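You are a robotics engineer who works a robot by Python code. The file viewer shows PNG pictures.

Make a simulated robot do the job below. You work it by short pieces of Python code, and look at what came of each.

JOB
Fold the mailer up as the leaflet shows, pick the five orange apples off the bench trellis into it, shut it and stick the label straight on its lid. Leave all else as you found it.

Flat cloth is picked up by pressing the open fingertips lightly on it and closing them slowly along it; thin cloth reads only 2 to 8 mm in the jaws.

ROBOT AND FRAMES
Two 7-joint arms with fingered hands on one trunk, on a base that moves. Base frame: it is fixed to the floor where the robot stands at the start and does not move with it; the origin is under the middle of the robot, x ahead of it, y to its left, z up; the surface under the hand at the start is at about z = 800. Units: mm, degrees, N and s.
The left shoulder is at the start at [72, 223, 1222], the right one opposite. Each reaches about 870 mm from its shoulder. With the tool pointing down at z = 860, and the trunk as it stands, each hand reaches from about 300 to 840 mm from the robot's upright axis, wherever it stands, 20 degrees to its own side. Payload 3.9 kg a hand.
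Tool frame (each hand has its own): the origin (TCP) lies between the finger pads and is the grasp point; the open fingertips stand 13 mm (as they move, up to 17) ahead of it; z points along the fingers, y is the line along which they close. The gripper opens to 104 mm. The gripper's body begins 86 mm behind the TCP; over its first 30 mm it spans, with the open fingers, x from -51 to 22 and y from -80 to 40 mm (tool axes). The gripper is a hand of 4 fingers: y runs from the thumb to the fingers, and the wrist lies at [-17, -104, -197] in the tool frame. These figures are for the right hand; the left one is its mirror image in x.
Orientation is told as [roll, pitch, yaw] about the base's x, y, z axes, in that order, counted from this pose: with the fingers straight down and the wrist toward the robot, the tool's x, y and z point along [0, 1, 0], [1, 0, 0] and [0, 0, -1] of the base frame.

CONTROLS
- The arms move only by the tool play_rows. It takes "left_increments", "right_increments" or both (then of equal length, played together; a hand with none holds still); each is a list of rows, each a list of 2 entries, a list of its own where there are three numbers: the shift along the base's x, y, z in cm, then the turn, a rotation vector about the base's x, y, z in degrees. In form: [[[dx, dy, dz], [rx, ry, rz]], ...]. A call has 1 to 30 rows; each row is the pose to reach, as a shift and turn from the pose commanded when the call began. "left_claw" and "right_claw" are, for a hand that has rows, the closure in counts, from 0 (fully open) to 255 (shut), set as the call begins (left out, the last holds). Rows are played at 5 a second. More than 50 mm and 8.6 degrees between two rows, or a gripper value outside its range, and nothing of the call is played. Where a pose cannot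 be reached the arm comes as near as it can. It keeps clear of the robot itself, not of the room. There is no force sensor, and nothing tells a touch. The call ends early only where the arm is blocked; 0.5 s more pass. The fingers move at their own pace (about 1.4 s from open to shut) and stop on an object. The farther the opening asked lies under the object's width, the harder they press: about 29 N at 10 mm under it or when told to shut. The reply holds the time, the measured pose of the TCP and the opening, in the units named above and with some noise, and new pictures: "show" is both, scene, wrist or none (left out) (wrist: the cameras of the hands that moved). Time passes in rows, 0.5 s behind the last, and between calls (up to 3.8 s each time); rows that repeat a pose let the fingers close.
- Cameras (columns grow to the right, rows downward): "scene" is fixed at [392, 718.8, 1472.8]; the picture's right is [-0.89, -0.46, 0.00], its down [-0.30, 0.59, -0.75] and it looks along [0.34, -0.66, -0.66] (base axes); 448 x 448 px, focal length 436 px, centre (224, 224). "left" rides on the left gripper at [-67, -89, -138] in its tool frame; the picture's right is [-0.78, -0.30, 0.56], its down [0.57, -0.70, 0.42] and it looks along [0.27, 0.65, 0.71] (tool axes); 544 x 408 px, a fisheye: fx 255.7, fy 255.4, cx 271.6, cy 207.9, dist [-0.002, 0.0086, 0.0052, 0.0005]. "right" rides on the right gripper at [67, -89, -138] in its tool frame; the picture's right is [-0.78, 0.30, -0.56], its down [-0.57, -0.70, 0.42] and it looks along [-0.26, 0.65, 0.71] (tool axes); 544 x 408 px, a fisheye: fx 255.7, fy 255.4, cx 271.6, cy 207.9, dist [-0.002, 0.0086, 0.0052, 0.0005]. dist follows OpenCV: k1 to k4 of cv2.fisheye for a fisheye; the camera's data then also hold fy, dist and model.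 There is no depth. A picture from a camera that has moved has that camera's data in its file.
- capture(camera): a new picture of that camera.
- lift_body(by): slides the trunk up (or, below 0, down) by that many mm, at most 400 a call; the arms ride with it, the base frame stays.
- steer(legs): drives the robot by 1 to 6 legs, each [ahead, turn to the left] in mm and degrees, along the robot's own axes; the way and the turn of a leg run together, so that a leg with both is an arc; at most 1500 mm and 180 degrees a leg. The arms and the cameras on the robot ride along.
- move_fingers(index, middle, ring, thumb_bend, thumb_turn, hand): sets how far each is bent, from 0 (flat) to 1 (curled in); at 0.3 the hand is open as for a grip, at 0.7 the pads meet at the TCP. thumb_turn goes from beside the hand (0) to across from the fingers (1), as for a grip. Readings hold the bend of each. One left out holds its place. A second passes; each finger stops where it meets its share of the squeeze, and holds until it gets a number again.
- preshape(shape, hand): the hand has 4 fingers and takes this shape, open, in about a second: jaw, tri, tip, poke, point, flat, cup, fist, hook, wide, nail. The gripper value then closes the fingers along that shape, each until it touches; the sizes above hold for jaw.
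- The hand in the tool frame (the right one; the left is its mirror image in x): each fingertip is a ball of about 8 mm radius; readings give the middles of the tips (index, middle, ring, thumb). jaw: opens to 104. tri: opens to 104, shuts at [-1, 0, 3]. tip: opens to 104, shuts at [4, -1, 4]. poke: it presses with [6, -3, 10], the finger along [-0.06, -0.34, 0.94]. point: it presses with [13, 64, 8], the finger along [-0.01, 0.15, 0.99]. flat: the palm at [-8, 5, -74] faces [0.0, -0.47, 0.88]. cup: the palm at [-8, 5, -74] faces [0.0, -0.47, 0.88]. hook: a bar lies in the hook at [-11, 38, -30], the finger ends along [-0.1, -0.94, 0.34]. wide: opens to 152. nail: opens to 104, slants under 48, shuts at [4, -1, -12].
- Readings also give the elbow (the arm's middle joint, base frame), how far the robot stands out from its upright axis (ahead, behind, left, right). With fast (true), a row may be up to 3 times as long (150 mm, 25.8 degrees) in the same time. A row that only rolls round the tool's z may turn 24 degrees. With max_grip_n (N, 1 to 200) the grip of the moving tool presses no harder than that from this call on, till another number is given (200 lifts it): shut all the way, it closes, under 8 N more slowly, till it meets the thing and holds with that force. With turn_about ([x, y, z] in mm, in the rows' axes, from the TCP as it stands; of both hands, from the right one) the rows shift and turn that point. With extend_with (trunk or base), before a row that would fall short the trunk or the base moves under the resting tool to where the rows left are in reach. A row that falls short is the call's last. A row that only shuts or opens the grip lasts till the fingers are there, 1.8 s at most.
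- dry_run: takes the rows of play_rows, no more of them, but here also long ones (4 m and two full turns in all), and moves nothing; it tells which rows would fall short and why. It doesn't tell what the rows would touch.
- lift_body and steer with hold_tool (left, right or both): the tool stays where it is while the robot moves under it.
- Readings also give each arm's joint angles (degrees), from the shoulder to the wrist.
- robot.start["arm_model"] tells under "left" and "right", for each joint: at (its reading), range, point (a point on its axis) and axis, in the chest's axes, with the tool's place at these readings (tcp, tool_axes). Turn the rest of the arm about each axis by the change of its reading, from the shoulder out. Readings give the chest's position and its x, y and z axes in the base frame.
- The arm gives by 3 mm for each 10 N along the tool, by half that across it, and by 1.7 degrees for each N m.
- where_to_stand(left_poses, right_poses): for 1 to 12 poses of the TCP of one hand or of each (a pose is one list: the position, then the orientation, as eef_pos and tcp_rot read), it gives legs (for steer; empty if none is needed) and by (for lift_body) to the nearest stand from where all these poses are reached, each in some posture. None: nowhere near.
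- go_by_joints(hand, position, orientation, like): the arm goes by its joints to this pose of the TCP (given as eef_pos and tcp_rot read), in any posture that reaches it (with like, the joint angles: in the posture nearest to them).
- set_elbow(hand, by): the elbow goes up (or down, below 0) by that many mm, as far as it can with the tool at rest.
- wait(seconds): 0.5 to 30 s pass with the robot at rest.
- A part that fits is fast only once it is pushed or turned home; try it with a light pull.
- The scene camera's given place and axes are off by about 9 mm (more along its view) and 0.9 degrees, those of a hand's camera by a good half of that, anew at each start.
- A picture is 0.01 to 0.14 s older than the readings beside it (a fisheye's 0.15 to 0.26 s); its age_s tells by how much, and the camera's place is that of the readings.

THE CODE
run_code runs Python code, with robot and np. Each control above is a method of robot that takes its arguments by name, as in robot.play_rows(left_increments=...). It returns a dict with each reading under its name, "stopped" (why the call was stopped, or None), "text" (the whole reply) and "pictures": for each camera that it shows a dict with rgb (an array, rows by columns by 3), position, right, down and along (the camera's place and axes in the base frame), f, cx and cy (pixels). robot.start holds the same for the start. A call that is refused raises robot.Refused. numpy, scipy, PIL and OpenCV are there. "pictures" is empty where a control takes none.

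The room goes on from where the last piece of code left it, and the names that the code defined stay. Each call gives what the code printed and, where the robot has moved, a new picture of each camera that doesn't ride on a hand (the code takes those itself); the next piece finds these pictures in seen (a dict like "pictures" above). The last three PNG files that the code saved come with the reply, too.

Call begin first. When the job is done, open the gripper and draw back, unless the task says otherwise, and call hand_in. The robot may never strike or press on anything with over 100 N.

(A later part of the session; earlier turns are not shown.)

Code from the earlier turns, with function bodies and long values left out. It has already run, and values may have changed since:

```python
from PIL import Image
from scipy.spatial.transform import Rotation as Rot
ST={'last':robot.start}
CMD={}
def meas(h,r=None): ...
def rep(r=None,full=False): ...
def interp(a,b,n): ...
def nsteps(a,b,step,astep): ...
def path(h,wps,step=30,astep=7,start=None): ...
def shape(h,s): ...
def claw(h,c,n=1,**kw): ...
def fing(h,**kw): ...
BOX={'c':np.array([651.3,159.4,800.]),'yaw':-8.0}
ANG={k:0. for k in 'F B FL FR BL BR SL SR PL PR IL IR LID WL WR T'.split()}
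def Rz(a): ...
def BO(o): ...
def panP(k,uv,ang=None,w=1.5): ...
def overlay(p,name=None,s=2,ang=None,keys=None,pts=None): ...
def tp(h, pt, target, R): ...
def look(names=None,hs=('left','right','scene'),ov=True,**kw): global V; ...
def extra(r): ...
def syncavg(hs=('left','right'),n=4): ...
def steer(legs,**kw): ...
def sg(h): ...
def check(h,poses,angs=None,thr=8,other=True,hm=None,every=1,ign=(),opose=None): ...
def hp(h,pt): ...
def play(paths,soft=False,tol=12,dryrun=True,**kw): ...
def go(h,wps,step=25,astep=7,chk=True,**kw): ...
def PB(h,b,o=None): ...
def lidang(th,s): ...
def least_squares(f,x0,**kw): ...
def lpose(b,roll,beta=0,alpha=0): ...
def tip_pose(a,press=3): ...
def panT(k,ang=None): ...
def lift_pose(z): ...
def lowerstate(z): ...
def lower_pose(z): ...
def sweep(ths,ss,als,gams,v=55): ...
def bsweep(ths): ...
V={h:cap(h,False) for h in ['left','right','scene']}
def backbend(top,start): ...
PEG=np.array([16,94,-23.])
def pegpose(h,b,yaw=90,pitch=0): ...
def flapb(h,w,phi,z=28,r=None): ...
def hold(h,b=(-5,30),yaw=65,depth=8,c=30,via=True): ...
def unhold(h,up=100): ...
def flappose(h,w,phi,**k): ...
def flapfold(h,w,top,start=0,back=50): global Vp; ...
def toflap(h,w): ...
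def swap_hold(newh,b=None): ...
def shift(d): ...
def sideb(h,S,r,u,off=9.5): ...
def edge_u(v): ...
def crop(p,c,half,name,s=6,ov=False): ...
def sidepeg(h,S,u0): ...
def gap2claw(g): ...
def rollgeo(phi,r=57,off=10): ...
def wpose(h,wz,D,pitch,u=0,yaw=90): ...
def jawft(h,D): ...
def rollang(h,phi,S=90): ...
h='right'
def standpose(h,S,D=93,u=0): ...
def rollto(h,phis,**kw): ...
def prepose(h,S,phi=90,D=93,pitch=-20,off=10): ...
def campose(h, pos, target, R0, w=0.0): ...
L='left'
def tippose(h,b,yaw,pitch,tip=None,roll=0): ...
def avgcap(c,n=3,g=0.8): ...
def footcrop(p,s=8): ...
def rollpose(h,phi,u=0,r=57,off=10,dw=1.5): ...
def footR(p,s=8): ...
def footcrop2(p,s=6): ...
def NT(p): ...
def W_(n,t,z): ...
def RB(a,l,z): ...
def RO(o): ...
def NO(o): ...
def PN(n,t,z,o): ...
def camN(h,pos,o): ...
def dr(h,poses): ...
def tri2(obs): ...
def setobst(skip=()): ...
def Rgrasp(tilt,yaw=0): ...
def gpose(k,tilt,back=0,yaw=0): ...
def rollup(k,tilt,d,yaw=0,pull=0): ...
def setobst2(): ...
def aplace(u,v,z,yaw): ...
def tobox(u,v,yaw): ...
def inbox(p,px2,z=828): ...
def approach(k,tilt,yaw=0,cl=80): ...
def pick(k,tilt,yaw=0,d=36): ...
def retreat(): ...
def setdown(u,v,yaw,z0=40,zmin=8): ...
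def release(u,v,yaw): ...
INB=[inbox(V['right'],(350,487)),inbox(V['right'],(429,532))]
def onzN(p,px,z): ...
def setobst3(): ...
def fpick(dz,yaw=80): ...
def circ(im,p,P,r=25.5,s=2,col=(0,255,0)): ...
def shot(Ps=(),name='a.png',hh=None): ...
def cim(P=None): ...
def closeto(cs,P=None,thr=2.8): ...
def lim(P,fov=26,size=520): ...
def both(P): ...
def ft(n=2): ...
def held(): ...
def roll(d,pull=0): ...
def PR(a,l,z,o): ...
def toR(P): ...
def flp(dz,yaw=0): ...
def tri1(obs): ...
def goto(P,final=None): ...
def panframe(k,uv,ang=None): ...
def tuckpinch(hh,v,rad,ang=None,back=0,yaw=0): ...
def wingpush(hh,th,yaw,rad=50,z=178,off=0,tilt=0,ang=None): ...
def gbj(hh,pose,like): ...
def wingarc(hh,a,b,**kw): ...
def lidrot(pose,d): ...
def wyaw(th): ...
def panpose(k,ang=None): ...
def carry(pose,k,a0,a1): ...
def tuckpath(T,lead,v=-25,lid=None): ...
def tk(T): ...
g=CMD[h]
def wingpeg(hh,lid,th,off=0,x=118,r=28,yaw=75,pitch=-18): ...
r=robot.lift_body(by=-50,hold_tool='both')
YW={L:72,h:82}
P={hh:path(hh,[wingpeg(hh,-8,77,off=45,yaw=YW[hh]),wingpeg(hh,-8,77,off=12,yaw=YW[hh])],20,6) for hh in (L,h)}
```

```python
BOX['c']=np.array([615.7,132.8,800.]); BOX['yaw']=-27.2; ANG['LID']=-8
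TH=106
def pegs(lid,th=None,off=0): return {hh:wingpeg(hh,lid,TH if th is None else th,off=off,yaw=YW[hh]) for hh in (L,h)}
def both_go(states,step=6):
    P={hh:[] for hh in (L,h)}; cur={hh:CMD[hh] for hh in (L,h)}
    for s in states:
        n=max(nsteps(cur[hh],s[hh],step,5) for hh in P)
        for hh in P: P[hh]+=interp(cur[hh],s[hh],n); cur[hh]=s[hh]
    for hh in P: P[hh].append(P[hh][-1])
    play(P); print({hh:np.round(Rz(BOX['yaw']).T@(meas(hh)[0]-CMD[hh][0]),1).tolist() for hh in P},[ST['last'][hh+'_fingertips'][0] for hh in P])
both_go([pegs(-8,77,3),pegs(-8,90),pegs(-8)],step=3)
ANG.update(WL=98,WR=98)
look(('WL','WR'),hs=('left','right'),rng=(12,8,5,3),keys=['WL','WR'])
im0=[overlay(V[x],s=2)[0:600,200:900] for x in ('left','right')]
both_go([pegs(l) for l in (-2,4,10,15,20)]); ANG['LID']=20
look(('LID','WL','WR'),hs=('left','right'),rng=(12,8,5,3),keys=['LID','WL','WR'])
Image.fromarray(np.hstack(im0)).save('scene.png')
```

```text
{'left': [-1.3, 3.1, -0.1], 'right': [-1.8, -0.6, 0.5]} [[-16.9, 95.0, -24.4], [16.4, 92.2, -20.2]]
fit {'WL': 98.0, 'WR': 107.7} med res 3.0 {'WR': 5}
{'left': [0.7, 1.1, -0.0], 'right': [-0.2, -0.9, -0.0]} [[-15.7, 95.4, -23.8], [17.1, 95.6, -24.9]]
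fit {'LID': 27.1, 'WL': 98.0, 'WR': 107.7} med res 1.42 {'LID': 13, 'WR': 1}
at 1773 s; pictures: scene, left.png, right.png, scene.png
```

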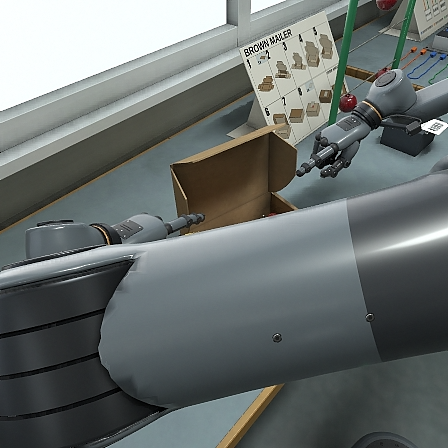

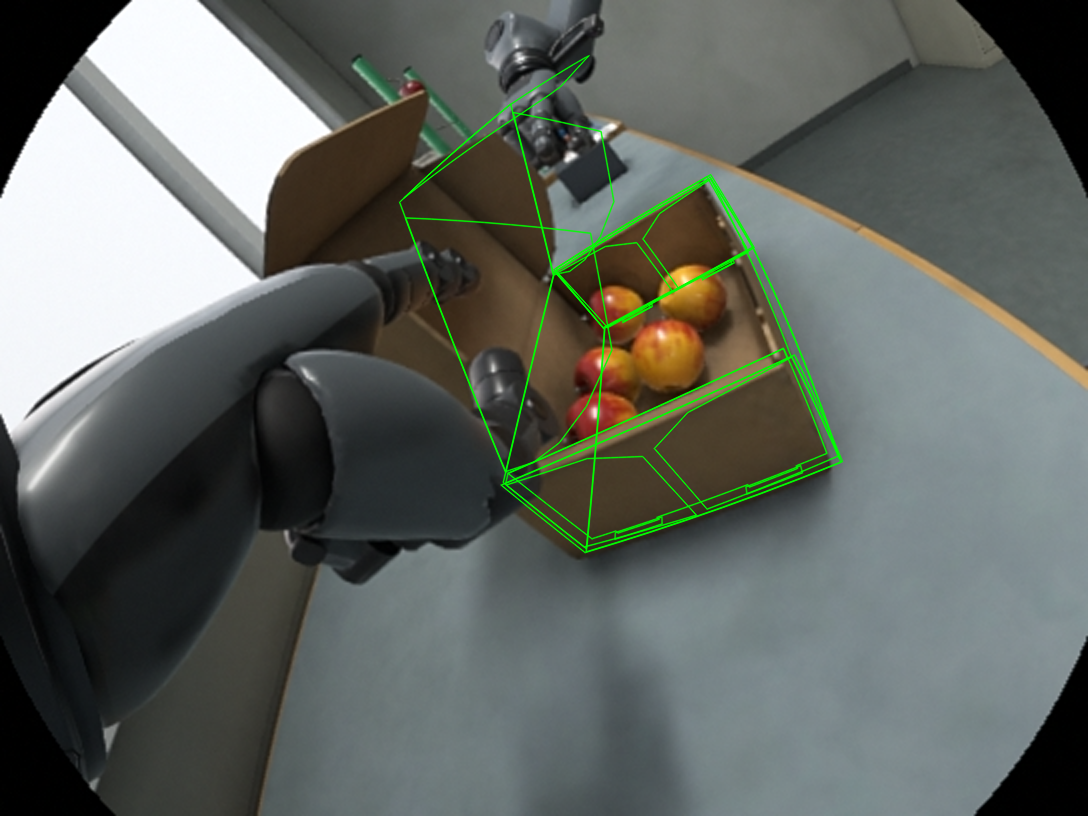

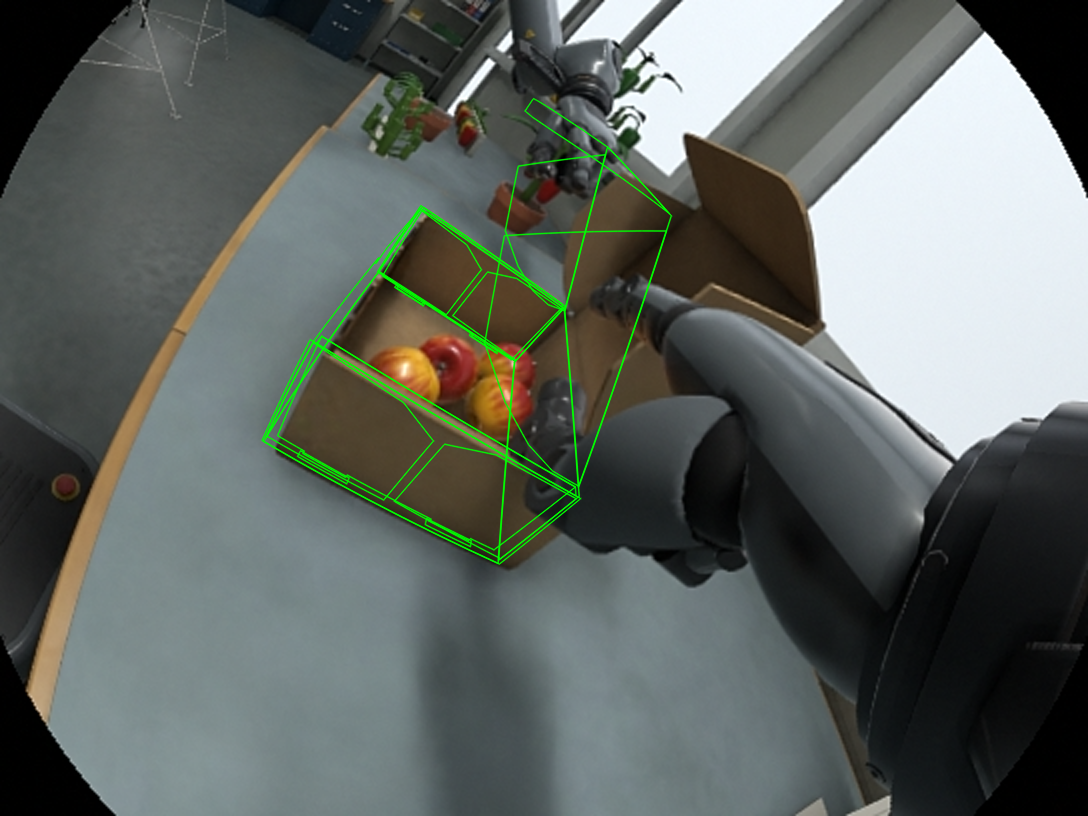

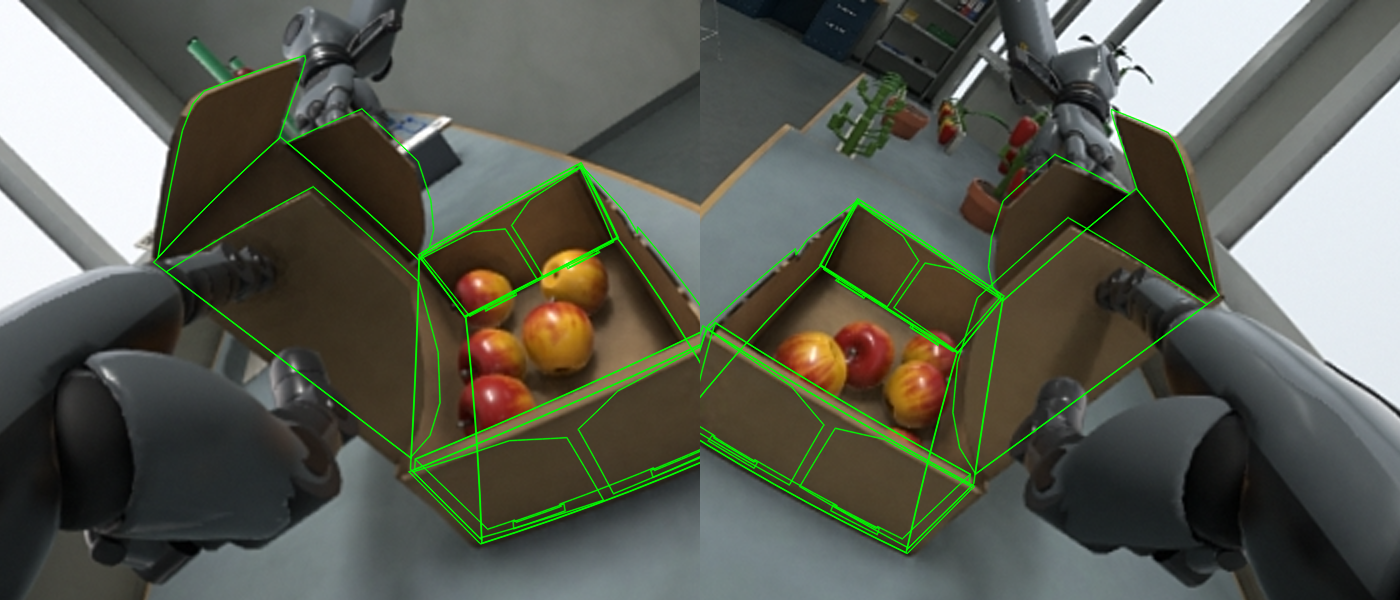

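```python
ANG.update(LID=-8,WL=77,WR=77)
P={hh:path(hh,[(CMD[hh][0]+Rz(BOX['yaw'])@[-12,0,0],CMD[hh][1]),(CMD[hh][0]+Rz(BOX['yaw'])@[-20,sg(hh)*60,10],CMD[hh][1])],10) for hh in (L,h)}; play(P)
for hh in (L,h): shape(hh,'jaw')
play({h:[CMD[h]]*5,L:[CMD[L]]*5},left_claw=180,right_claw=180); print(ST['last']['left_fingertips'],ST['last']['right_fingertips'])
look(('x','y','yaw','LID','T'),hs=('left','right','scene'),rng=(8,5,3),keys=['F','B','LID','T','WL','WR','SL','SR'])
```

```text
[[-8.6, 22.9, 4.0], [11.3, 23.1, 4.1], [31.9, 24.0, -0.1], [0.5, -24.7, 3.1]] [[9.7, 23.9, 3.7], [-11.0, 22.3, 5.0], [-30.7, 22.8, 0.2], [-0.5, -24.6, 2.8]]
fit {'x': 622.9, 'y': 131.8, 'yaw': -26.8, 'LID': -7.5, 'T': 65.5} med res 0.5 {'F': 57, 'B': 4, 'WR': 7, 'SL': 30, 'SR': 34, 'LID': 40, 'WL': 33, 'T': 20}
at 1780 s; pictures: scene, left.png, right.png, scene.png
```

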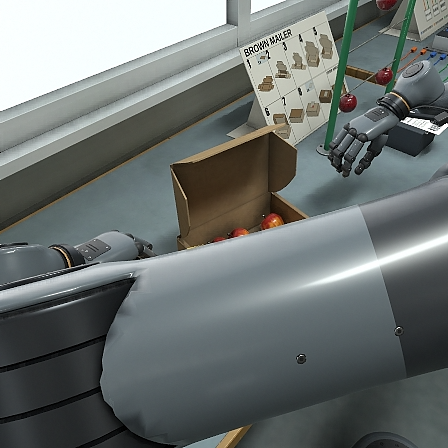

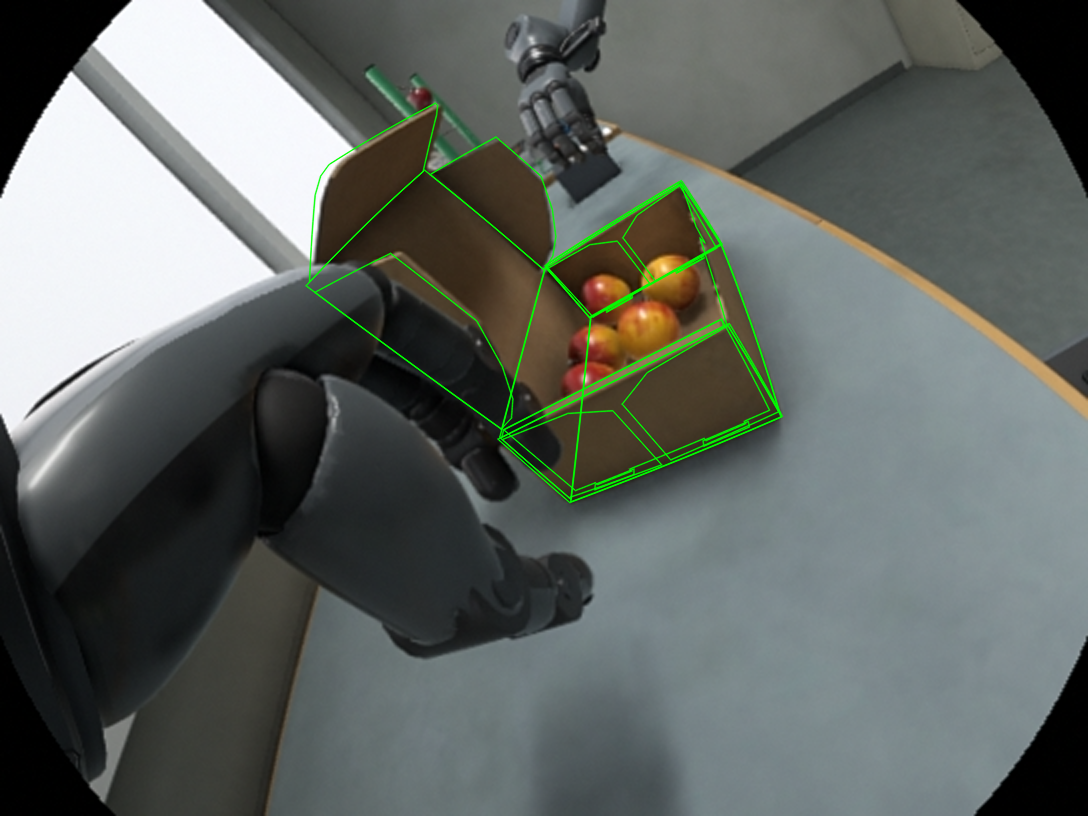

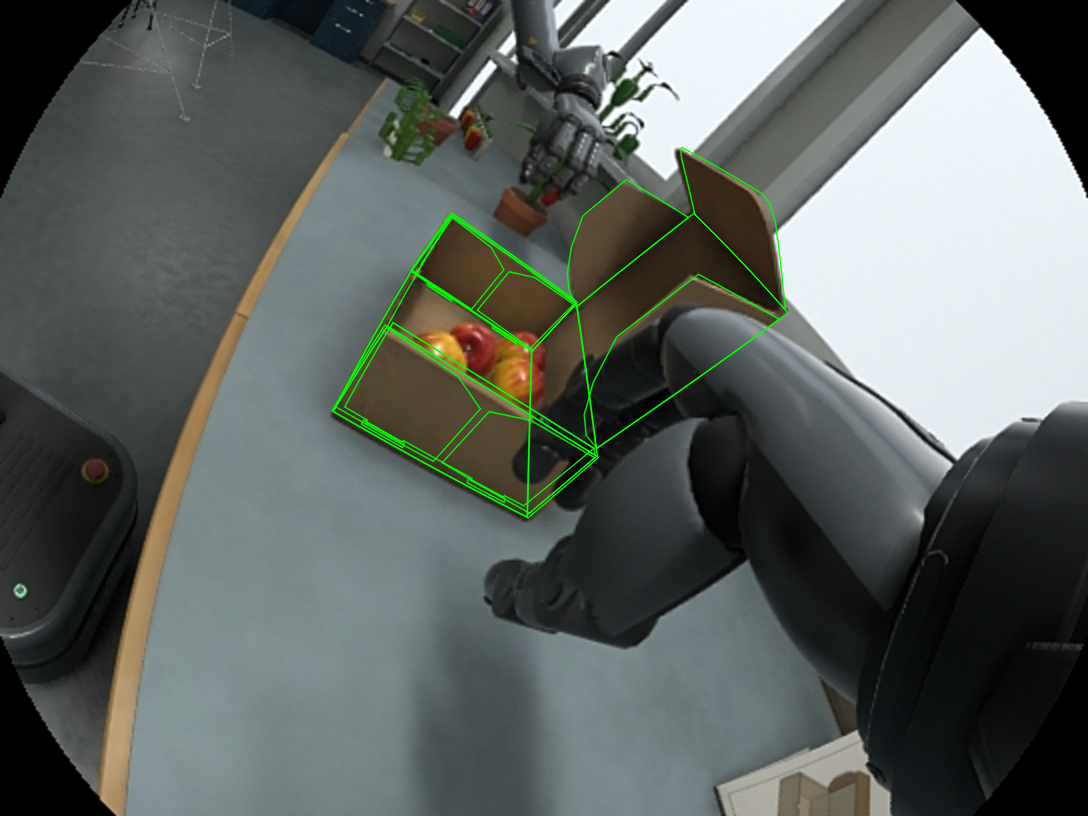

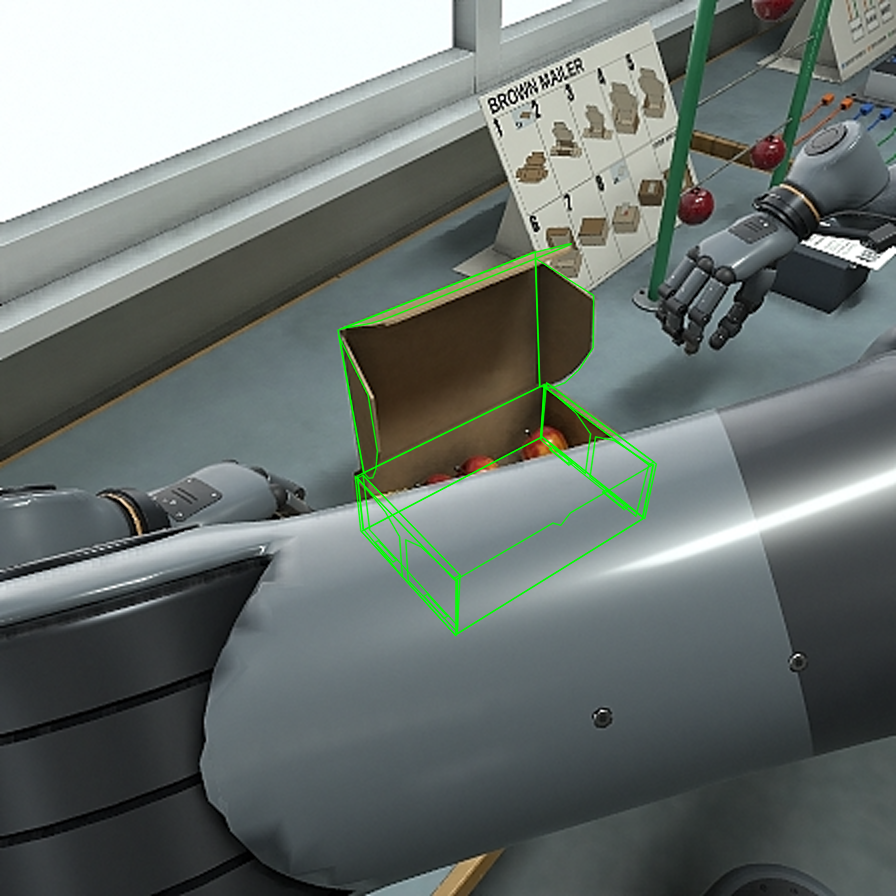

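```python
ANG['T']=68
def corner(hh,lid,th=104,dl=25,x=108,back=0,out=0,roll=0):
    s=sg(hh); a=dict(ANG,LID=lid); P,R=panframe('LID',(159.5+x,s*115),a); er=R[:,0]; no=-R[:,2]; ein=-s*R[:,1]; d=np.radians(dl)
    z=ein*np.cos(d)-no*np.sin(d); y=no*np.cos(d)+ein*np.sin(d); Rt=np.c_[np.cross(y,z),y,z]
    D=47.7; r=D*np.cos(d)-9.5; t=np.radians(th-90); ov=D*np.sin(d)-(9.5/np.cos(t)-r*np.tan(t))
    if roll: Rt=Rot.from_rotvec(R[:,1]*roll,degrees=True).as_matrix()@Rt
    return tp(hh,hp(hh,(-11,23,4)),P+ein*(ov-out)+no*(9.5+back),Rt)
for dl in (20,25):
  for hh in (L,h):
    w=path(hh,[corner(hh,-8,77,dl,back=10,out=60),corner(hh,-8,77,dl,back=5)]+[corner(hh,l,104,dl) for l in (-8,10,30,45,60)],40,8.4); print(dl,hh,len(w),dr(hh,w[:30]))
    ls=np.linspace(-8,60,8); check(hh,[corner(hh,l,104,dl) for l in ls],angs=[dict(ANG,WL=100,WR=100,LID=l) for l in ls],other=False,thr=6,ign=('indextip','middletip','ringtip','thumbtip'))
rep(full=True)
```

```text
20 left 26 left hand would fall short: row 8, 9, 10, 11, 12, 13, 14 (row 8: the arm is stretched; short by 4.0 mm and 2.0 degrees; another posture of the arm reaches the last pose; with extend_with the robot looks for a place from which the 
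check left 8 {'LID/index3': (5.5, 7), 'WL/thumb2': (5.3, 7)} q [ 37.  40. -86.  41.  21.  94.  69.]
20 right 26 ok
check right 8 {'LID/middle3': (5.1, 7), 'WR/thumb2': (5.5, 7)} q [ 28.  38. -69.  60.   9.  70.  66.]
25 left 26 left hand would fall short: row 8, 9, 10, 11, 12, 13, 14, 15, 16 (row 8: joint 3 at its end (1 is at the shoulder); short by 10.0 mm and 7.0 degrees; another posture of the arm reaches the last pose; with extend_with the robot loo
check left 8 {'IK': (-3.0, 0), 'LID/index3': (5.8, 7), 'WL/thumb2': (5.2, 0)} q [ 27.  23. -18.  28. -46. 100.  86.]
25 right 26 ok
check right 8 {'LID/middle3': (5.3, 7), 'WR/thumb2': (5.4, 7)} q [ 30.  40. -71.  62.   7.  68.  69.]
left [720.7 372.4 939.9] [  0.2 -17.9 -99.1] gap 31.9 err [-0.2  0.6  0.3] [ 0.1 -0.2  0.2]
   j [49.1, 80.9, -91.8, 79.3, -5.1, 52.4, 56.7] elb [504.0, 657.9, 1291.8] bend [0.59, 0.59, 0.58, 0.57, 1.0] tips [[-8.6, 22.9, 4.0], [11.3, 23.1, 4.1], [31.9, 24.0, -0.1], [0.5, -24.7, 3.1]]
right [ 494.9 -101.5  931.9] [  0.1 -18.2  54.8] gap 30.4 err [-1.   0.4  0.3] [ 0.2 -0.   0. ]
   j [43.4, 74.1, -80.4, 86.3, -19.4, 44.1, 67.5] elb [116.6, -218.1, 1256.6] bend [0.58, 0.58, 0.58, 0.58, 1.0] tips [[9.7, 23.9, 3.7], [-11.0, 22.3, 5.0], [-30.7, 22.8, 0.2], [-0.5, -24.6, 2.8]]
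t 1780.2 base [119.8, 299.7, -24.5] chest [120.1, 299.5, 1307.7] stopped None
at 1780 s; pictures: scene
```

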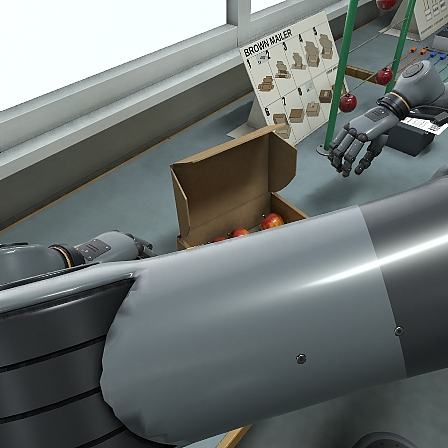

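```python
r=robot.lift_body(by=-120,hold_tool='both'); ST['last']=r; print(extra(r),r['stopped']); syncavg(n=2)
steer([[40,0]],hold_tool='both'); rep(full=True)
dl=23
for hh in (L,h):
    w=path(hh,[corner(hh,-8,77,dl,back=10,out=60),corner(hh,-8,77,dl,back=5)]+[corner(hh,l,104,dl) for l in (-8,10,30,45,60)],40,8.4); print(dl,hh,len(w),dr(hh,w[:30]))
    check(hh,w[:12],other=False,thr=6)
```

```text
[] None
[] None [154.4, 280.8, -24.5]
left [721.1 372.1 940.5] [  0.2 -17.9 -99.1] gap 31.9 err [-0.1  0.1  0.1] [ 0. -0.  0.]
   j [57.8, 100.4, -92.3, 98.6, -9.4, 53.7, 66.5] elb [492.5, 683.7, 1250.2] bend [0.59, 0.59, 0.58, 0.57, 1.0] tips [[-8.6, 22.9, 4.0], [11.3, 23.1, 4.1], [31.9, 24.0, -0.1], [0.5, -24.7, 3.1]]
right [ 496.7 -101.6  932. ] [  0.1 -18.2  54.8] gap 30.4 err [ 0.4 -0.2 -0.2] [-0. -0. -0.]
   j [49.9, 93.2, -79.3, 107.1, -19.6, 44.0, 77.1] elb [100.9, -240.2, 1221.9] bend [0.58, 0.58, 0.58, 0.58, 1.0] tips [[9.7, 23.9, 3.7], [-11.0, 22.3, 5.0], [-30.7, 22.8, 0.2], [-0.5, -24.6, 2.8]]
t 1785.8 base [154.1, 280.9, -24.4] chest [155.9, 282.8, 1189.2] stopped None
23 left 26 ok
check left 12 {} q [  61.   65. -100.   59.   23.   79.  142.]
23 right 26 ok
check right 12 {} q [ 53.  68. -86.  83.  19.  56. 140.]
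at 1786 s; pictures: scene
```

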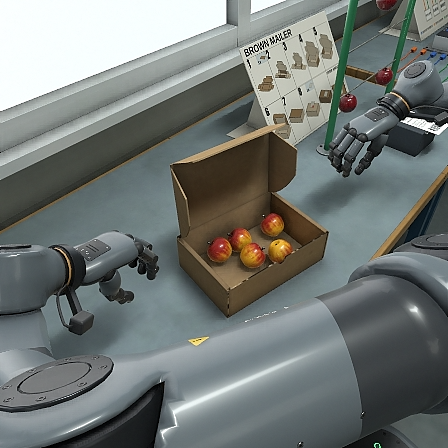

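```python
look(('x','y','yaw'),hs=('left','right','scene'),rng=(6,3),keys=['F','B','SL','SR'])
def corners(lid,th,**kw): return {hh:corner(hh,lid,th,dl,**kw) for hh in (L,h)}
both_go([corners(-8,77,back=10,out=60)],step=25)
both_go([corners(-8,77,back=6,out=3)],step=10)
look(None,hs=('left','right','scene'))
```

```text
fit {'x': 621.0, 'y': 128.7, 'yaw': -26.6} med res 0.54 {'F': 99, 'B': 4, 'SL': 28, 'SR': 54}
{'left': [-1.4, 0.5, 0.1], 'right': [-1.2, 1.0, -0.4]} [[-8.6, 22.9, 4.0], [9.7, 23.9, 3.7]]
{'left': [-0.8, 1.4, 0.2], 'right': [-1.6, 1.7, -1.1]} [[-8.6, 22.9, 4.0], [9.7, 23.9, 3.7]]
at 1794 s; pictures: scene, left.png, right.png, scene.png
```

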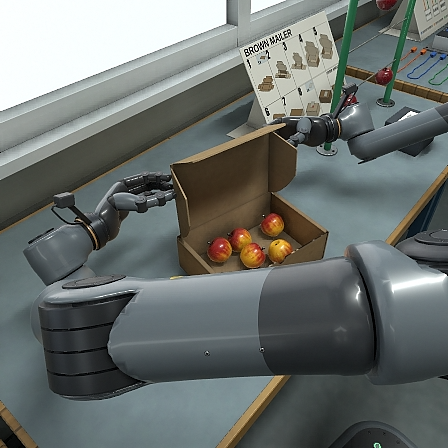

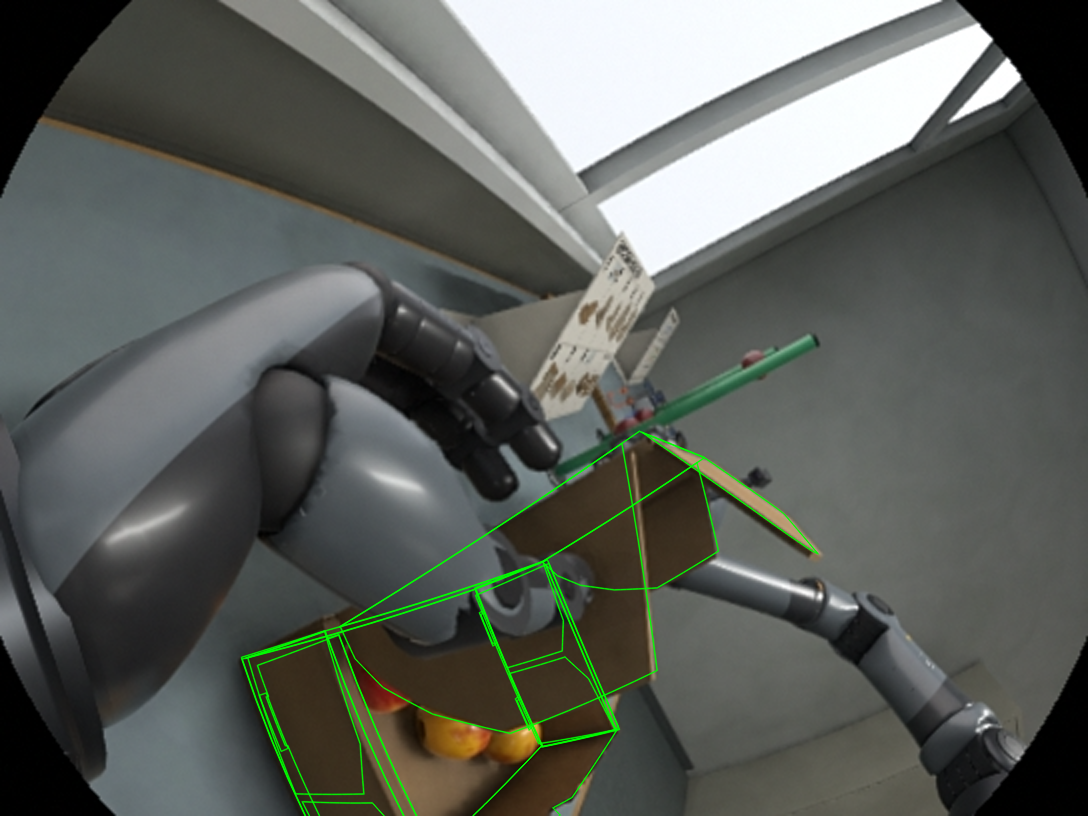

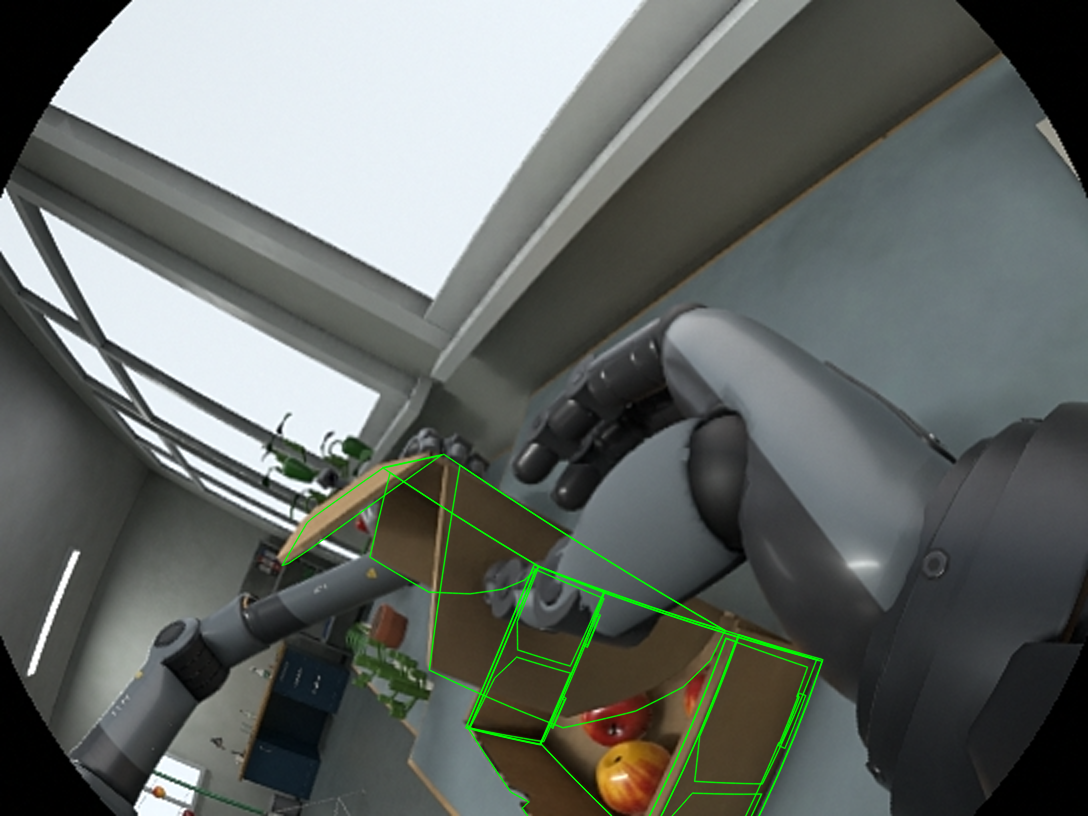

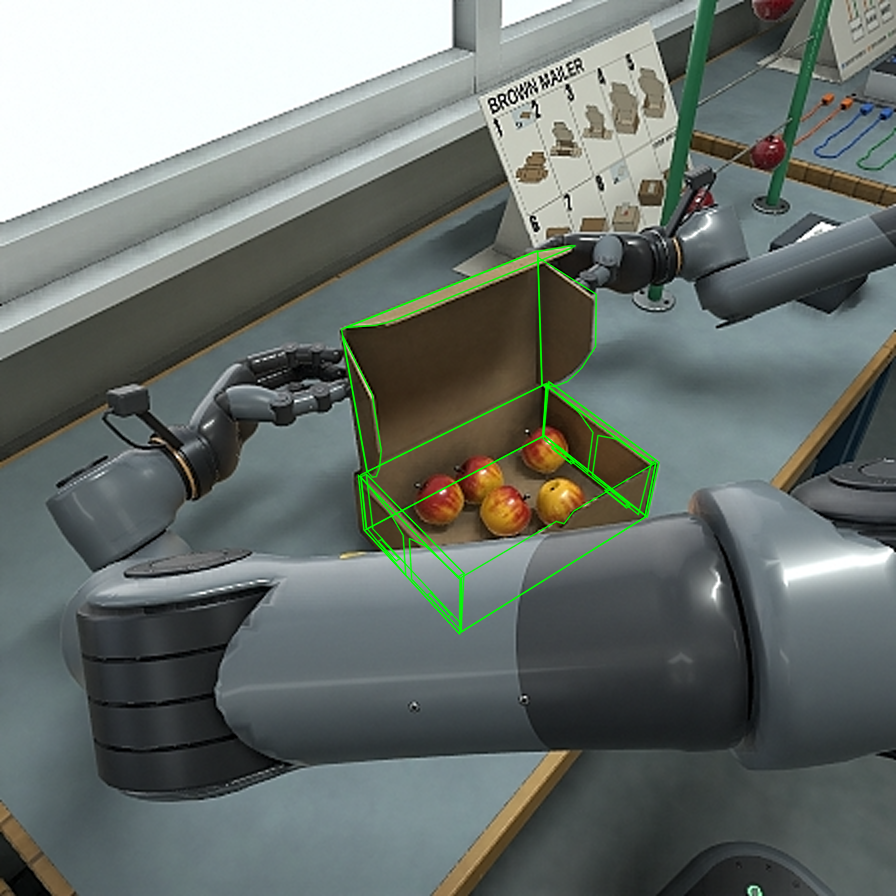

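```python
TH=104
def xs(l): return np.interp(l,[-8,20,60],[108,103,102])
both_go([corners(-8,90,back=1),corners(-7,TH)],step=3)
both_go([corners(l,TH,x=xs(l)) for l in (-2,4,10,15)],step=5); ANG.update(LID=14,WL=97,WR=97)
look(None,hs=('left','right','scene'))
```

```text
{'left': [-0.4, 1.6, -0.7], 'right': [-0.8, 0.4, -0.3]} [[-8.6, 22.9, 4.0], [9.7, 23.9, 3.7]]
{'left': [-1.2, 2.1, -0.1], 'right': [-3.1, 0.5, -1.0]} [[-8.6, 22.9, 4.0], [9.7, 23.9, 3.7]]
at 1799 s; pictures: scene, left.png, right.png, scene.png
```

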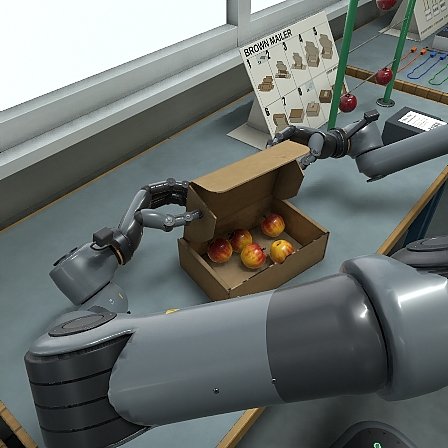

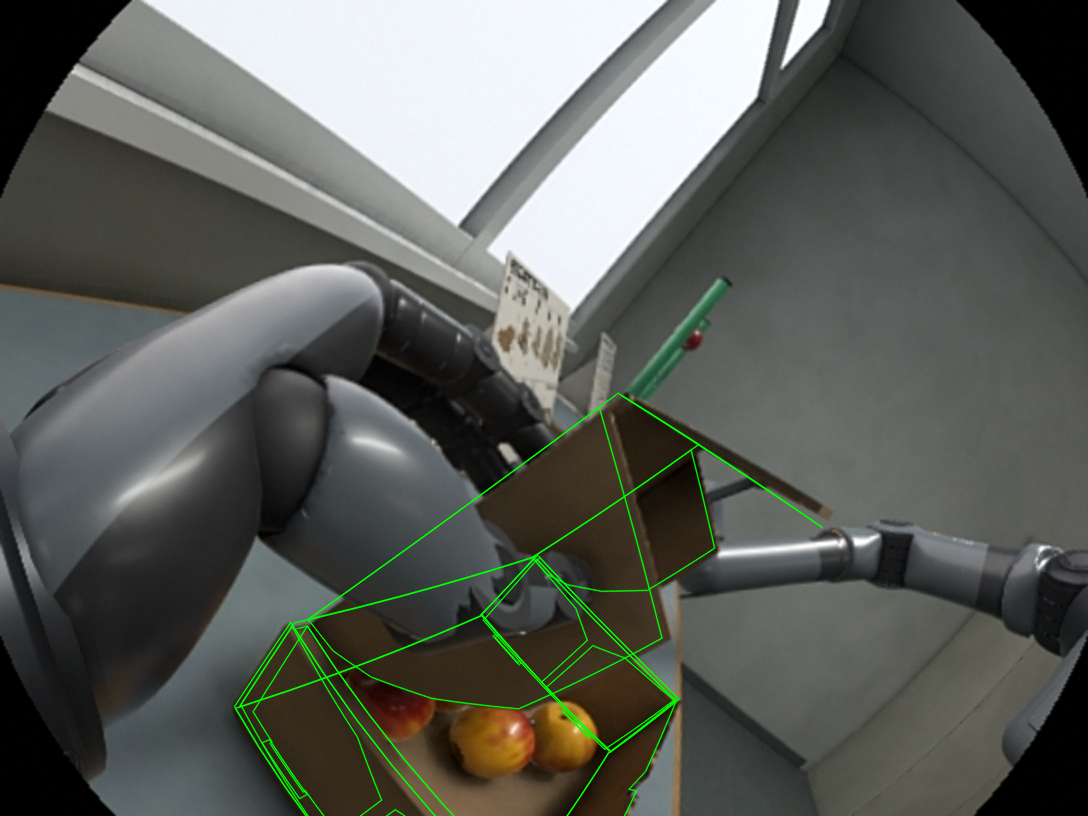

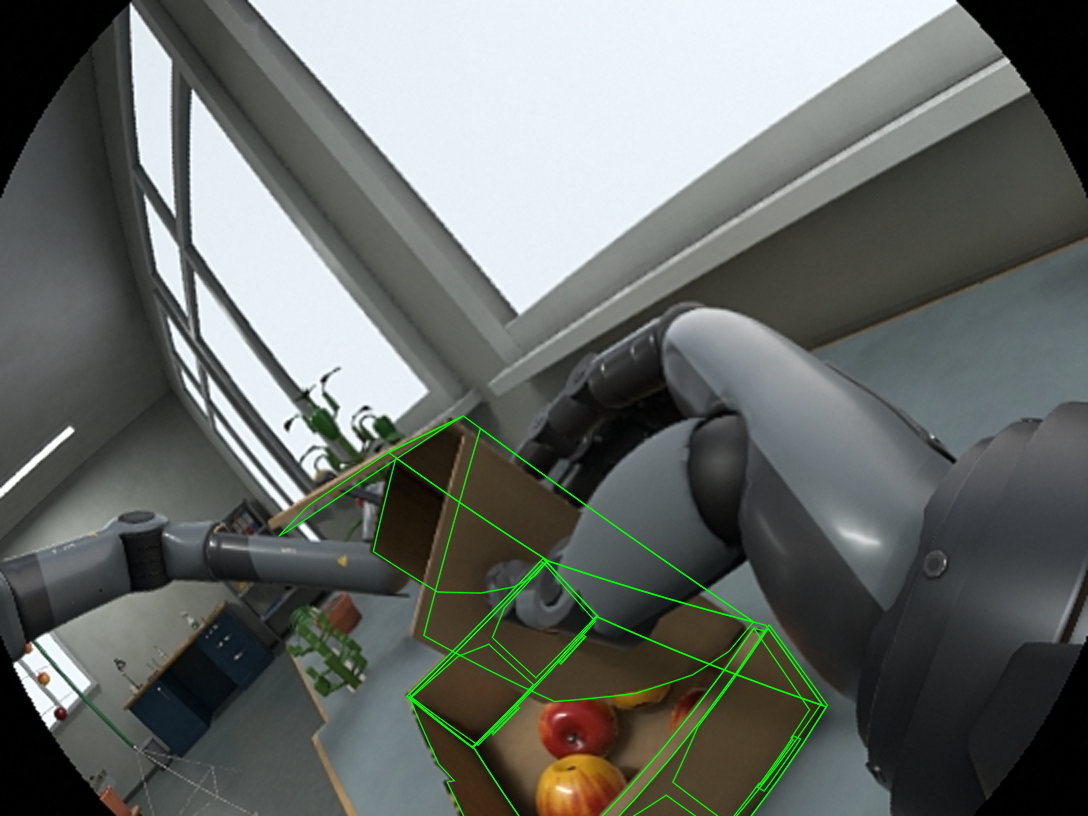

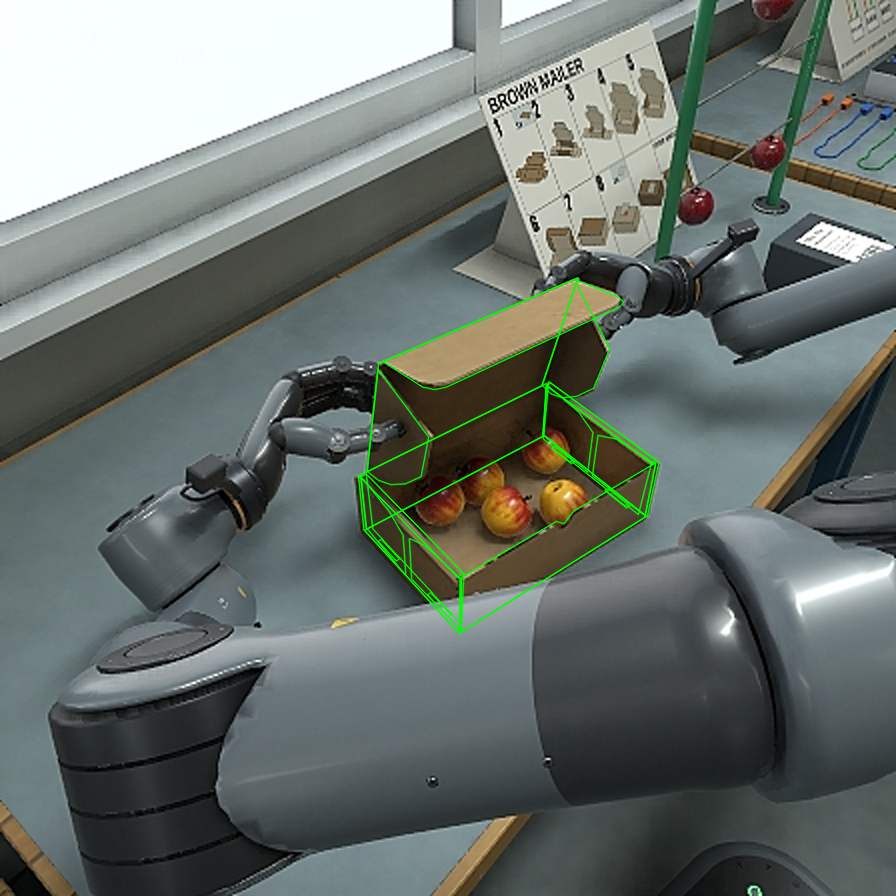

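```python
both_go([corners(l,TH-2,x=xs(l)) for l in (20,25,30)],step=5)
both_go([corners(35,93,x=xs(35))],step=4); ANG.update(LID=34,WL=91,WR=91)
for hh in (L,h):
    ls=np.linspace(35,66,5); check(hh,[corner(hh,l,90,dl,x=102) for l in ls],angs=[dict(ANG,LID=l) for l in ls],other=False,thr=12,ign=tuple(f+s for f in ('index','middle','ring') for s in ('tip','3'))+('thumb2',))
look(None,hs=('left','right','scene'))
```

```text
{'left': [-0.0, 1.3, 1.1], 'right': [-0.3, -0.2, 0.6]} [[-8.6, 22.9, 4.0], [8.8, 22.6, 3.8]]
{'left': [-0.7, -0.4, 0.6], 'right': [-0.3, -1.1, -0.4]} [[-8.6, 22.9, 4.0], [9.0, 23.3, 4.3]]
check left 5 {'WL/thumbtip': (1.3, 0), 'FL/thumbtip': (11.6, 4), 'SL/thumbtip': (6.0, 4), 'PL/thumbtip': (6.0, 4), 'IL/thumbtip': (7.6, 4), 'table/fore': (8.6, 4), 'table/wrist': (8.6, 4)} q [ 37.  68. -81.  82.  18.  78.  64.]
check right 5 {'WR/thumbtip': (0.9, 0), 'SR/thumbtip': (7.1, 4), 'PR/thumbtip': (7.1, 4), 'IR/thumbtip': (8.5, 4), 'table/fore': (7.4, 4), 'table/wrist': (7.4, 4)} q [ 25.  59. -64.  93.   9.  58.  65.]
at 1803 s; pictures: scene, left.png, right.png, scene.png
```

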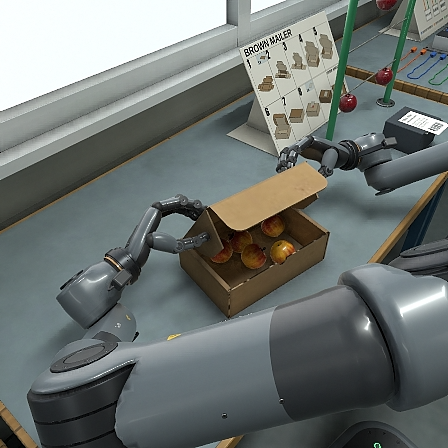

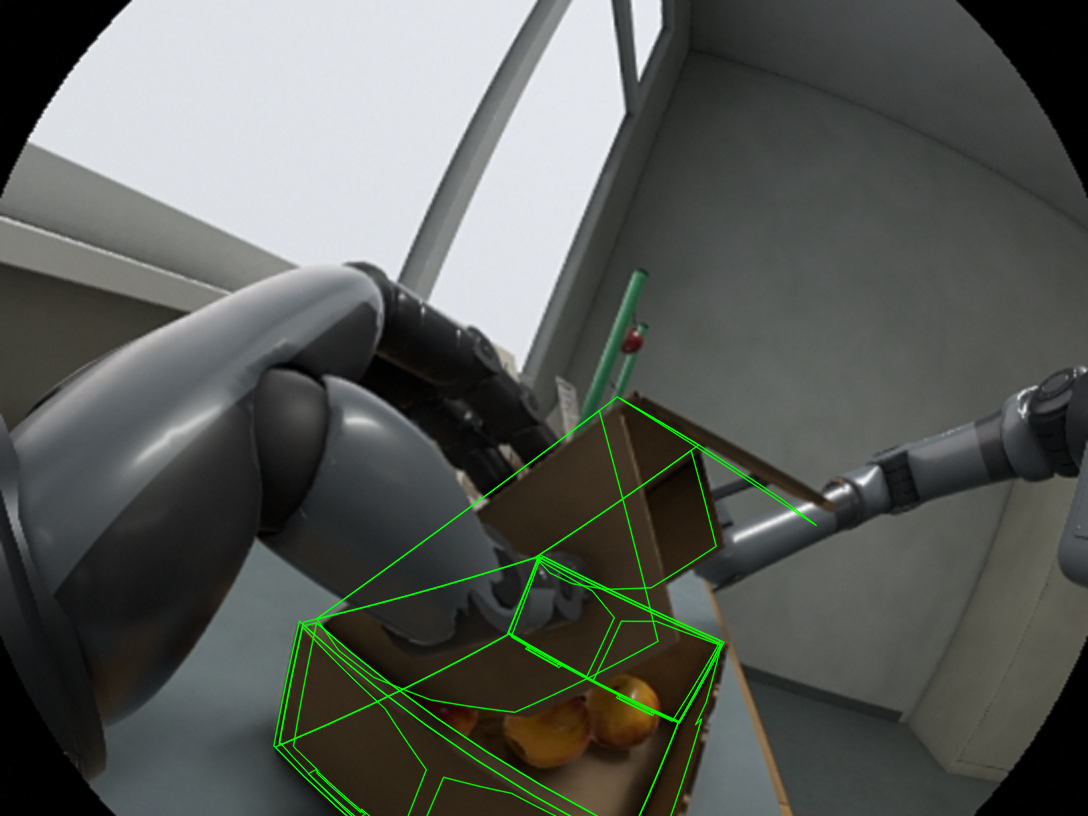

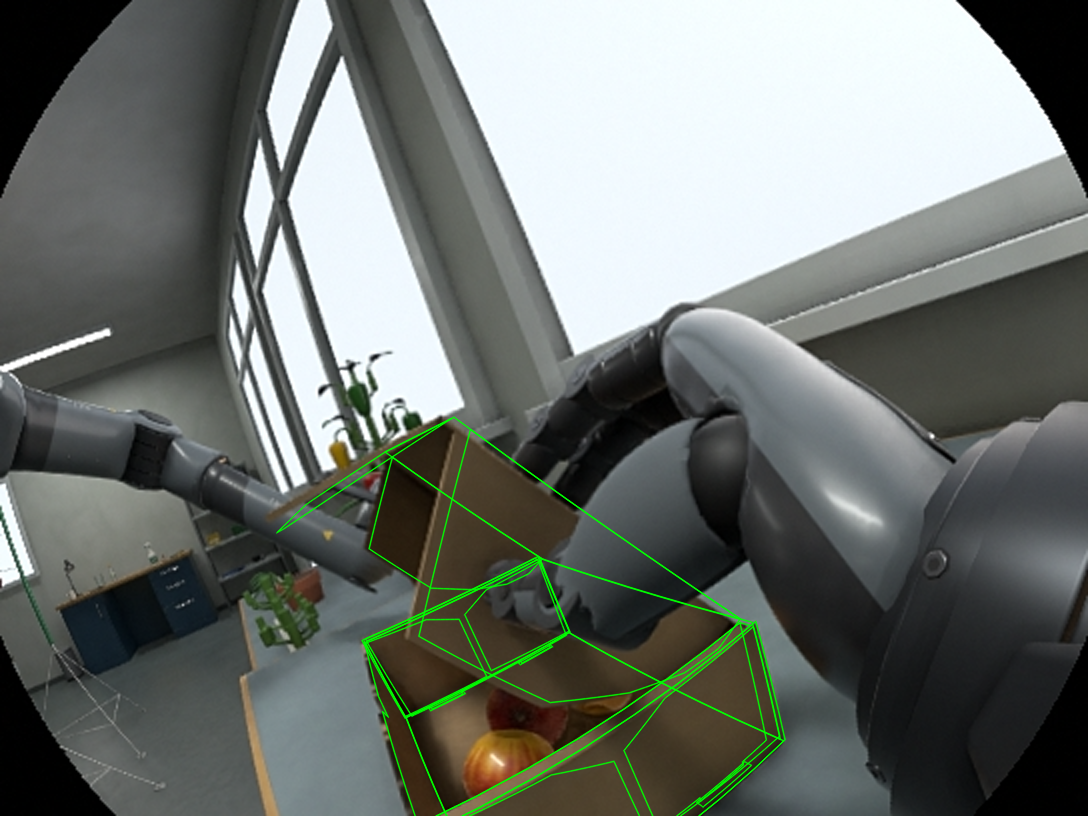

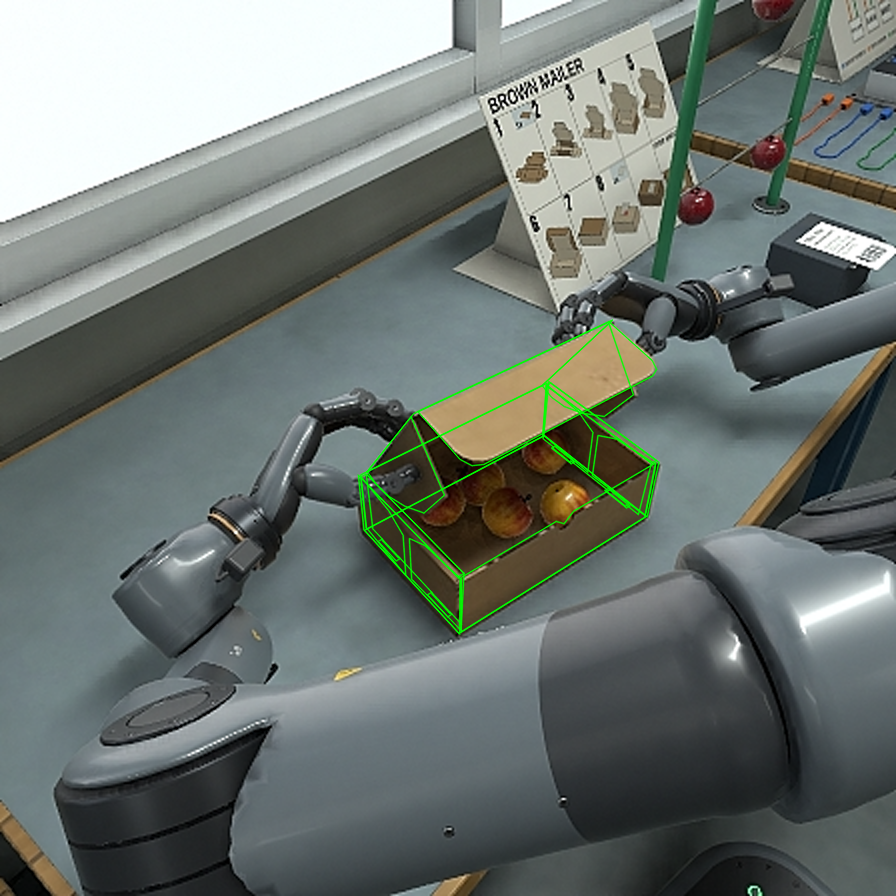

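```python
def corners2(l,**kw):
    d=np.interp(l,[35,68],[23,45]); return {hh:corner(hh,l,np.interp(l,[35,50],[93,88]),d,x=102,**kw) for hh in (L,h)}
ls=[40,45,50,55,60,64,68]
for hh in (L,h): check(hh,[corners2(l)[hh] for l in ls],angs=[dict(ANG,LID=l) for l in ls],other=False,thr=20,ign=tuple(f+s for f in ('index','middle','ring','thumb') for s in ('tip','3','2')))
both_go([corners2(l) for l in ls[:3]],step=5)
both_go([corners2(l) for l in ls[3:]],step=5); ANG.update(LID=67,WL=90,WR=90)
look(None,hs=('left','right','scene'))
```

```text
check left 7 {'WL/thumb1': (19.2, 6)} q [ 49.  72. -86.  85.   2.  70.  73.]
check right 7 {'WR/thumb1': (18.8, 6)} q [ 40.  66. -73.  96.  -5.  50.  79.]
{'left': [-0.3, 2.2, 0.2], 'right': [-1.6, -0.0, 0.7]} [[-9.0, 23.2, 4.7], [9.0, 23.3, 4.3]]
{'left': [-2.5, 0.5, 0.4], 'right': [-1.3, 0.1, 0.6]} [[-9.5, 22.7, 4.2], [9.0, 23.3, 4.3]]
at 1808 s; pictures: scene, left.png, right.png, scene.png
```

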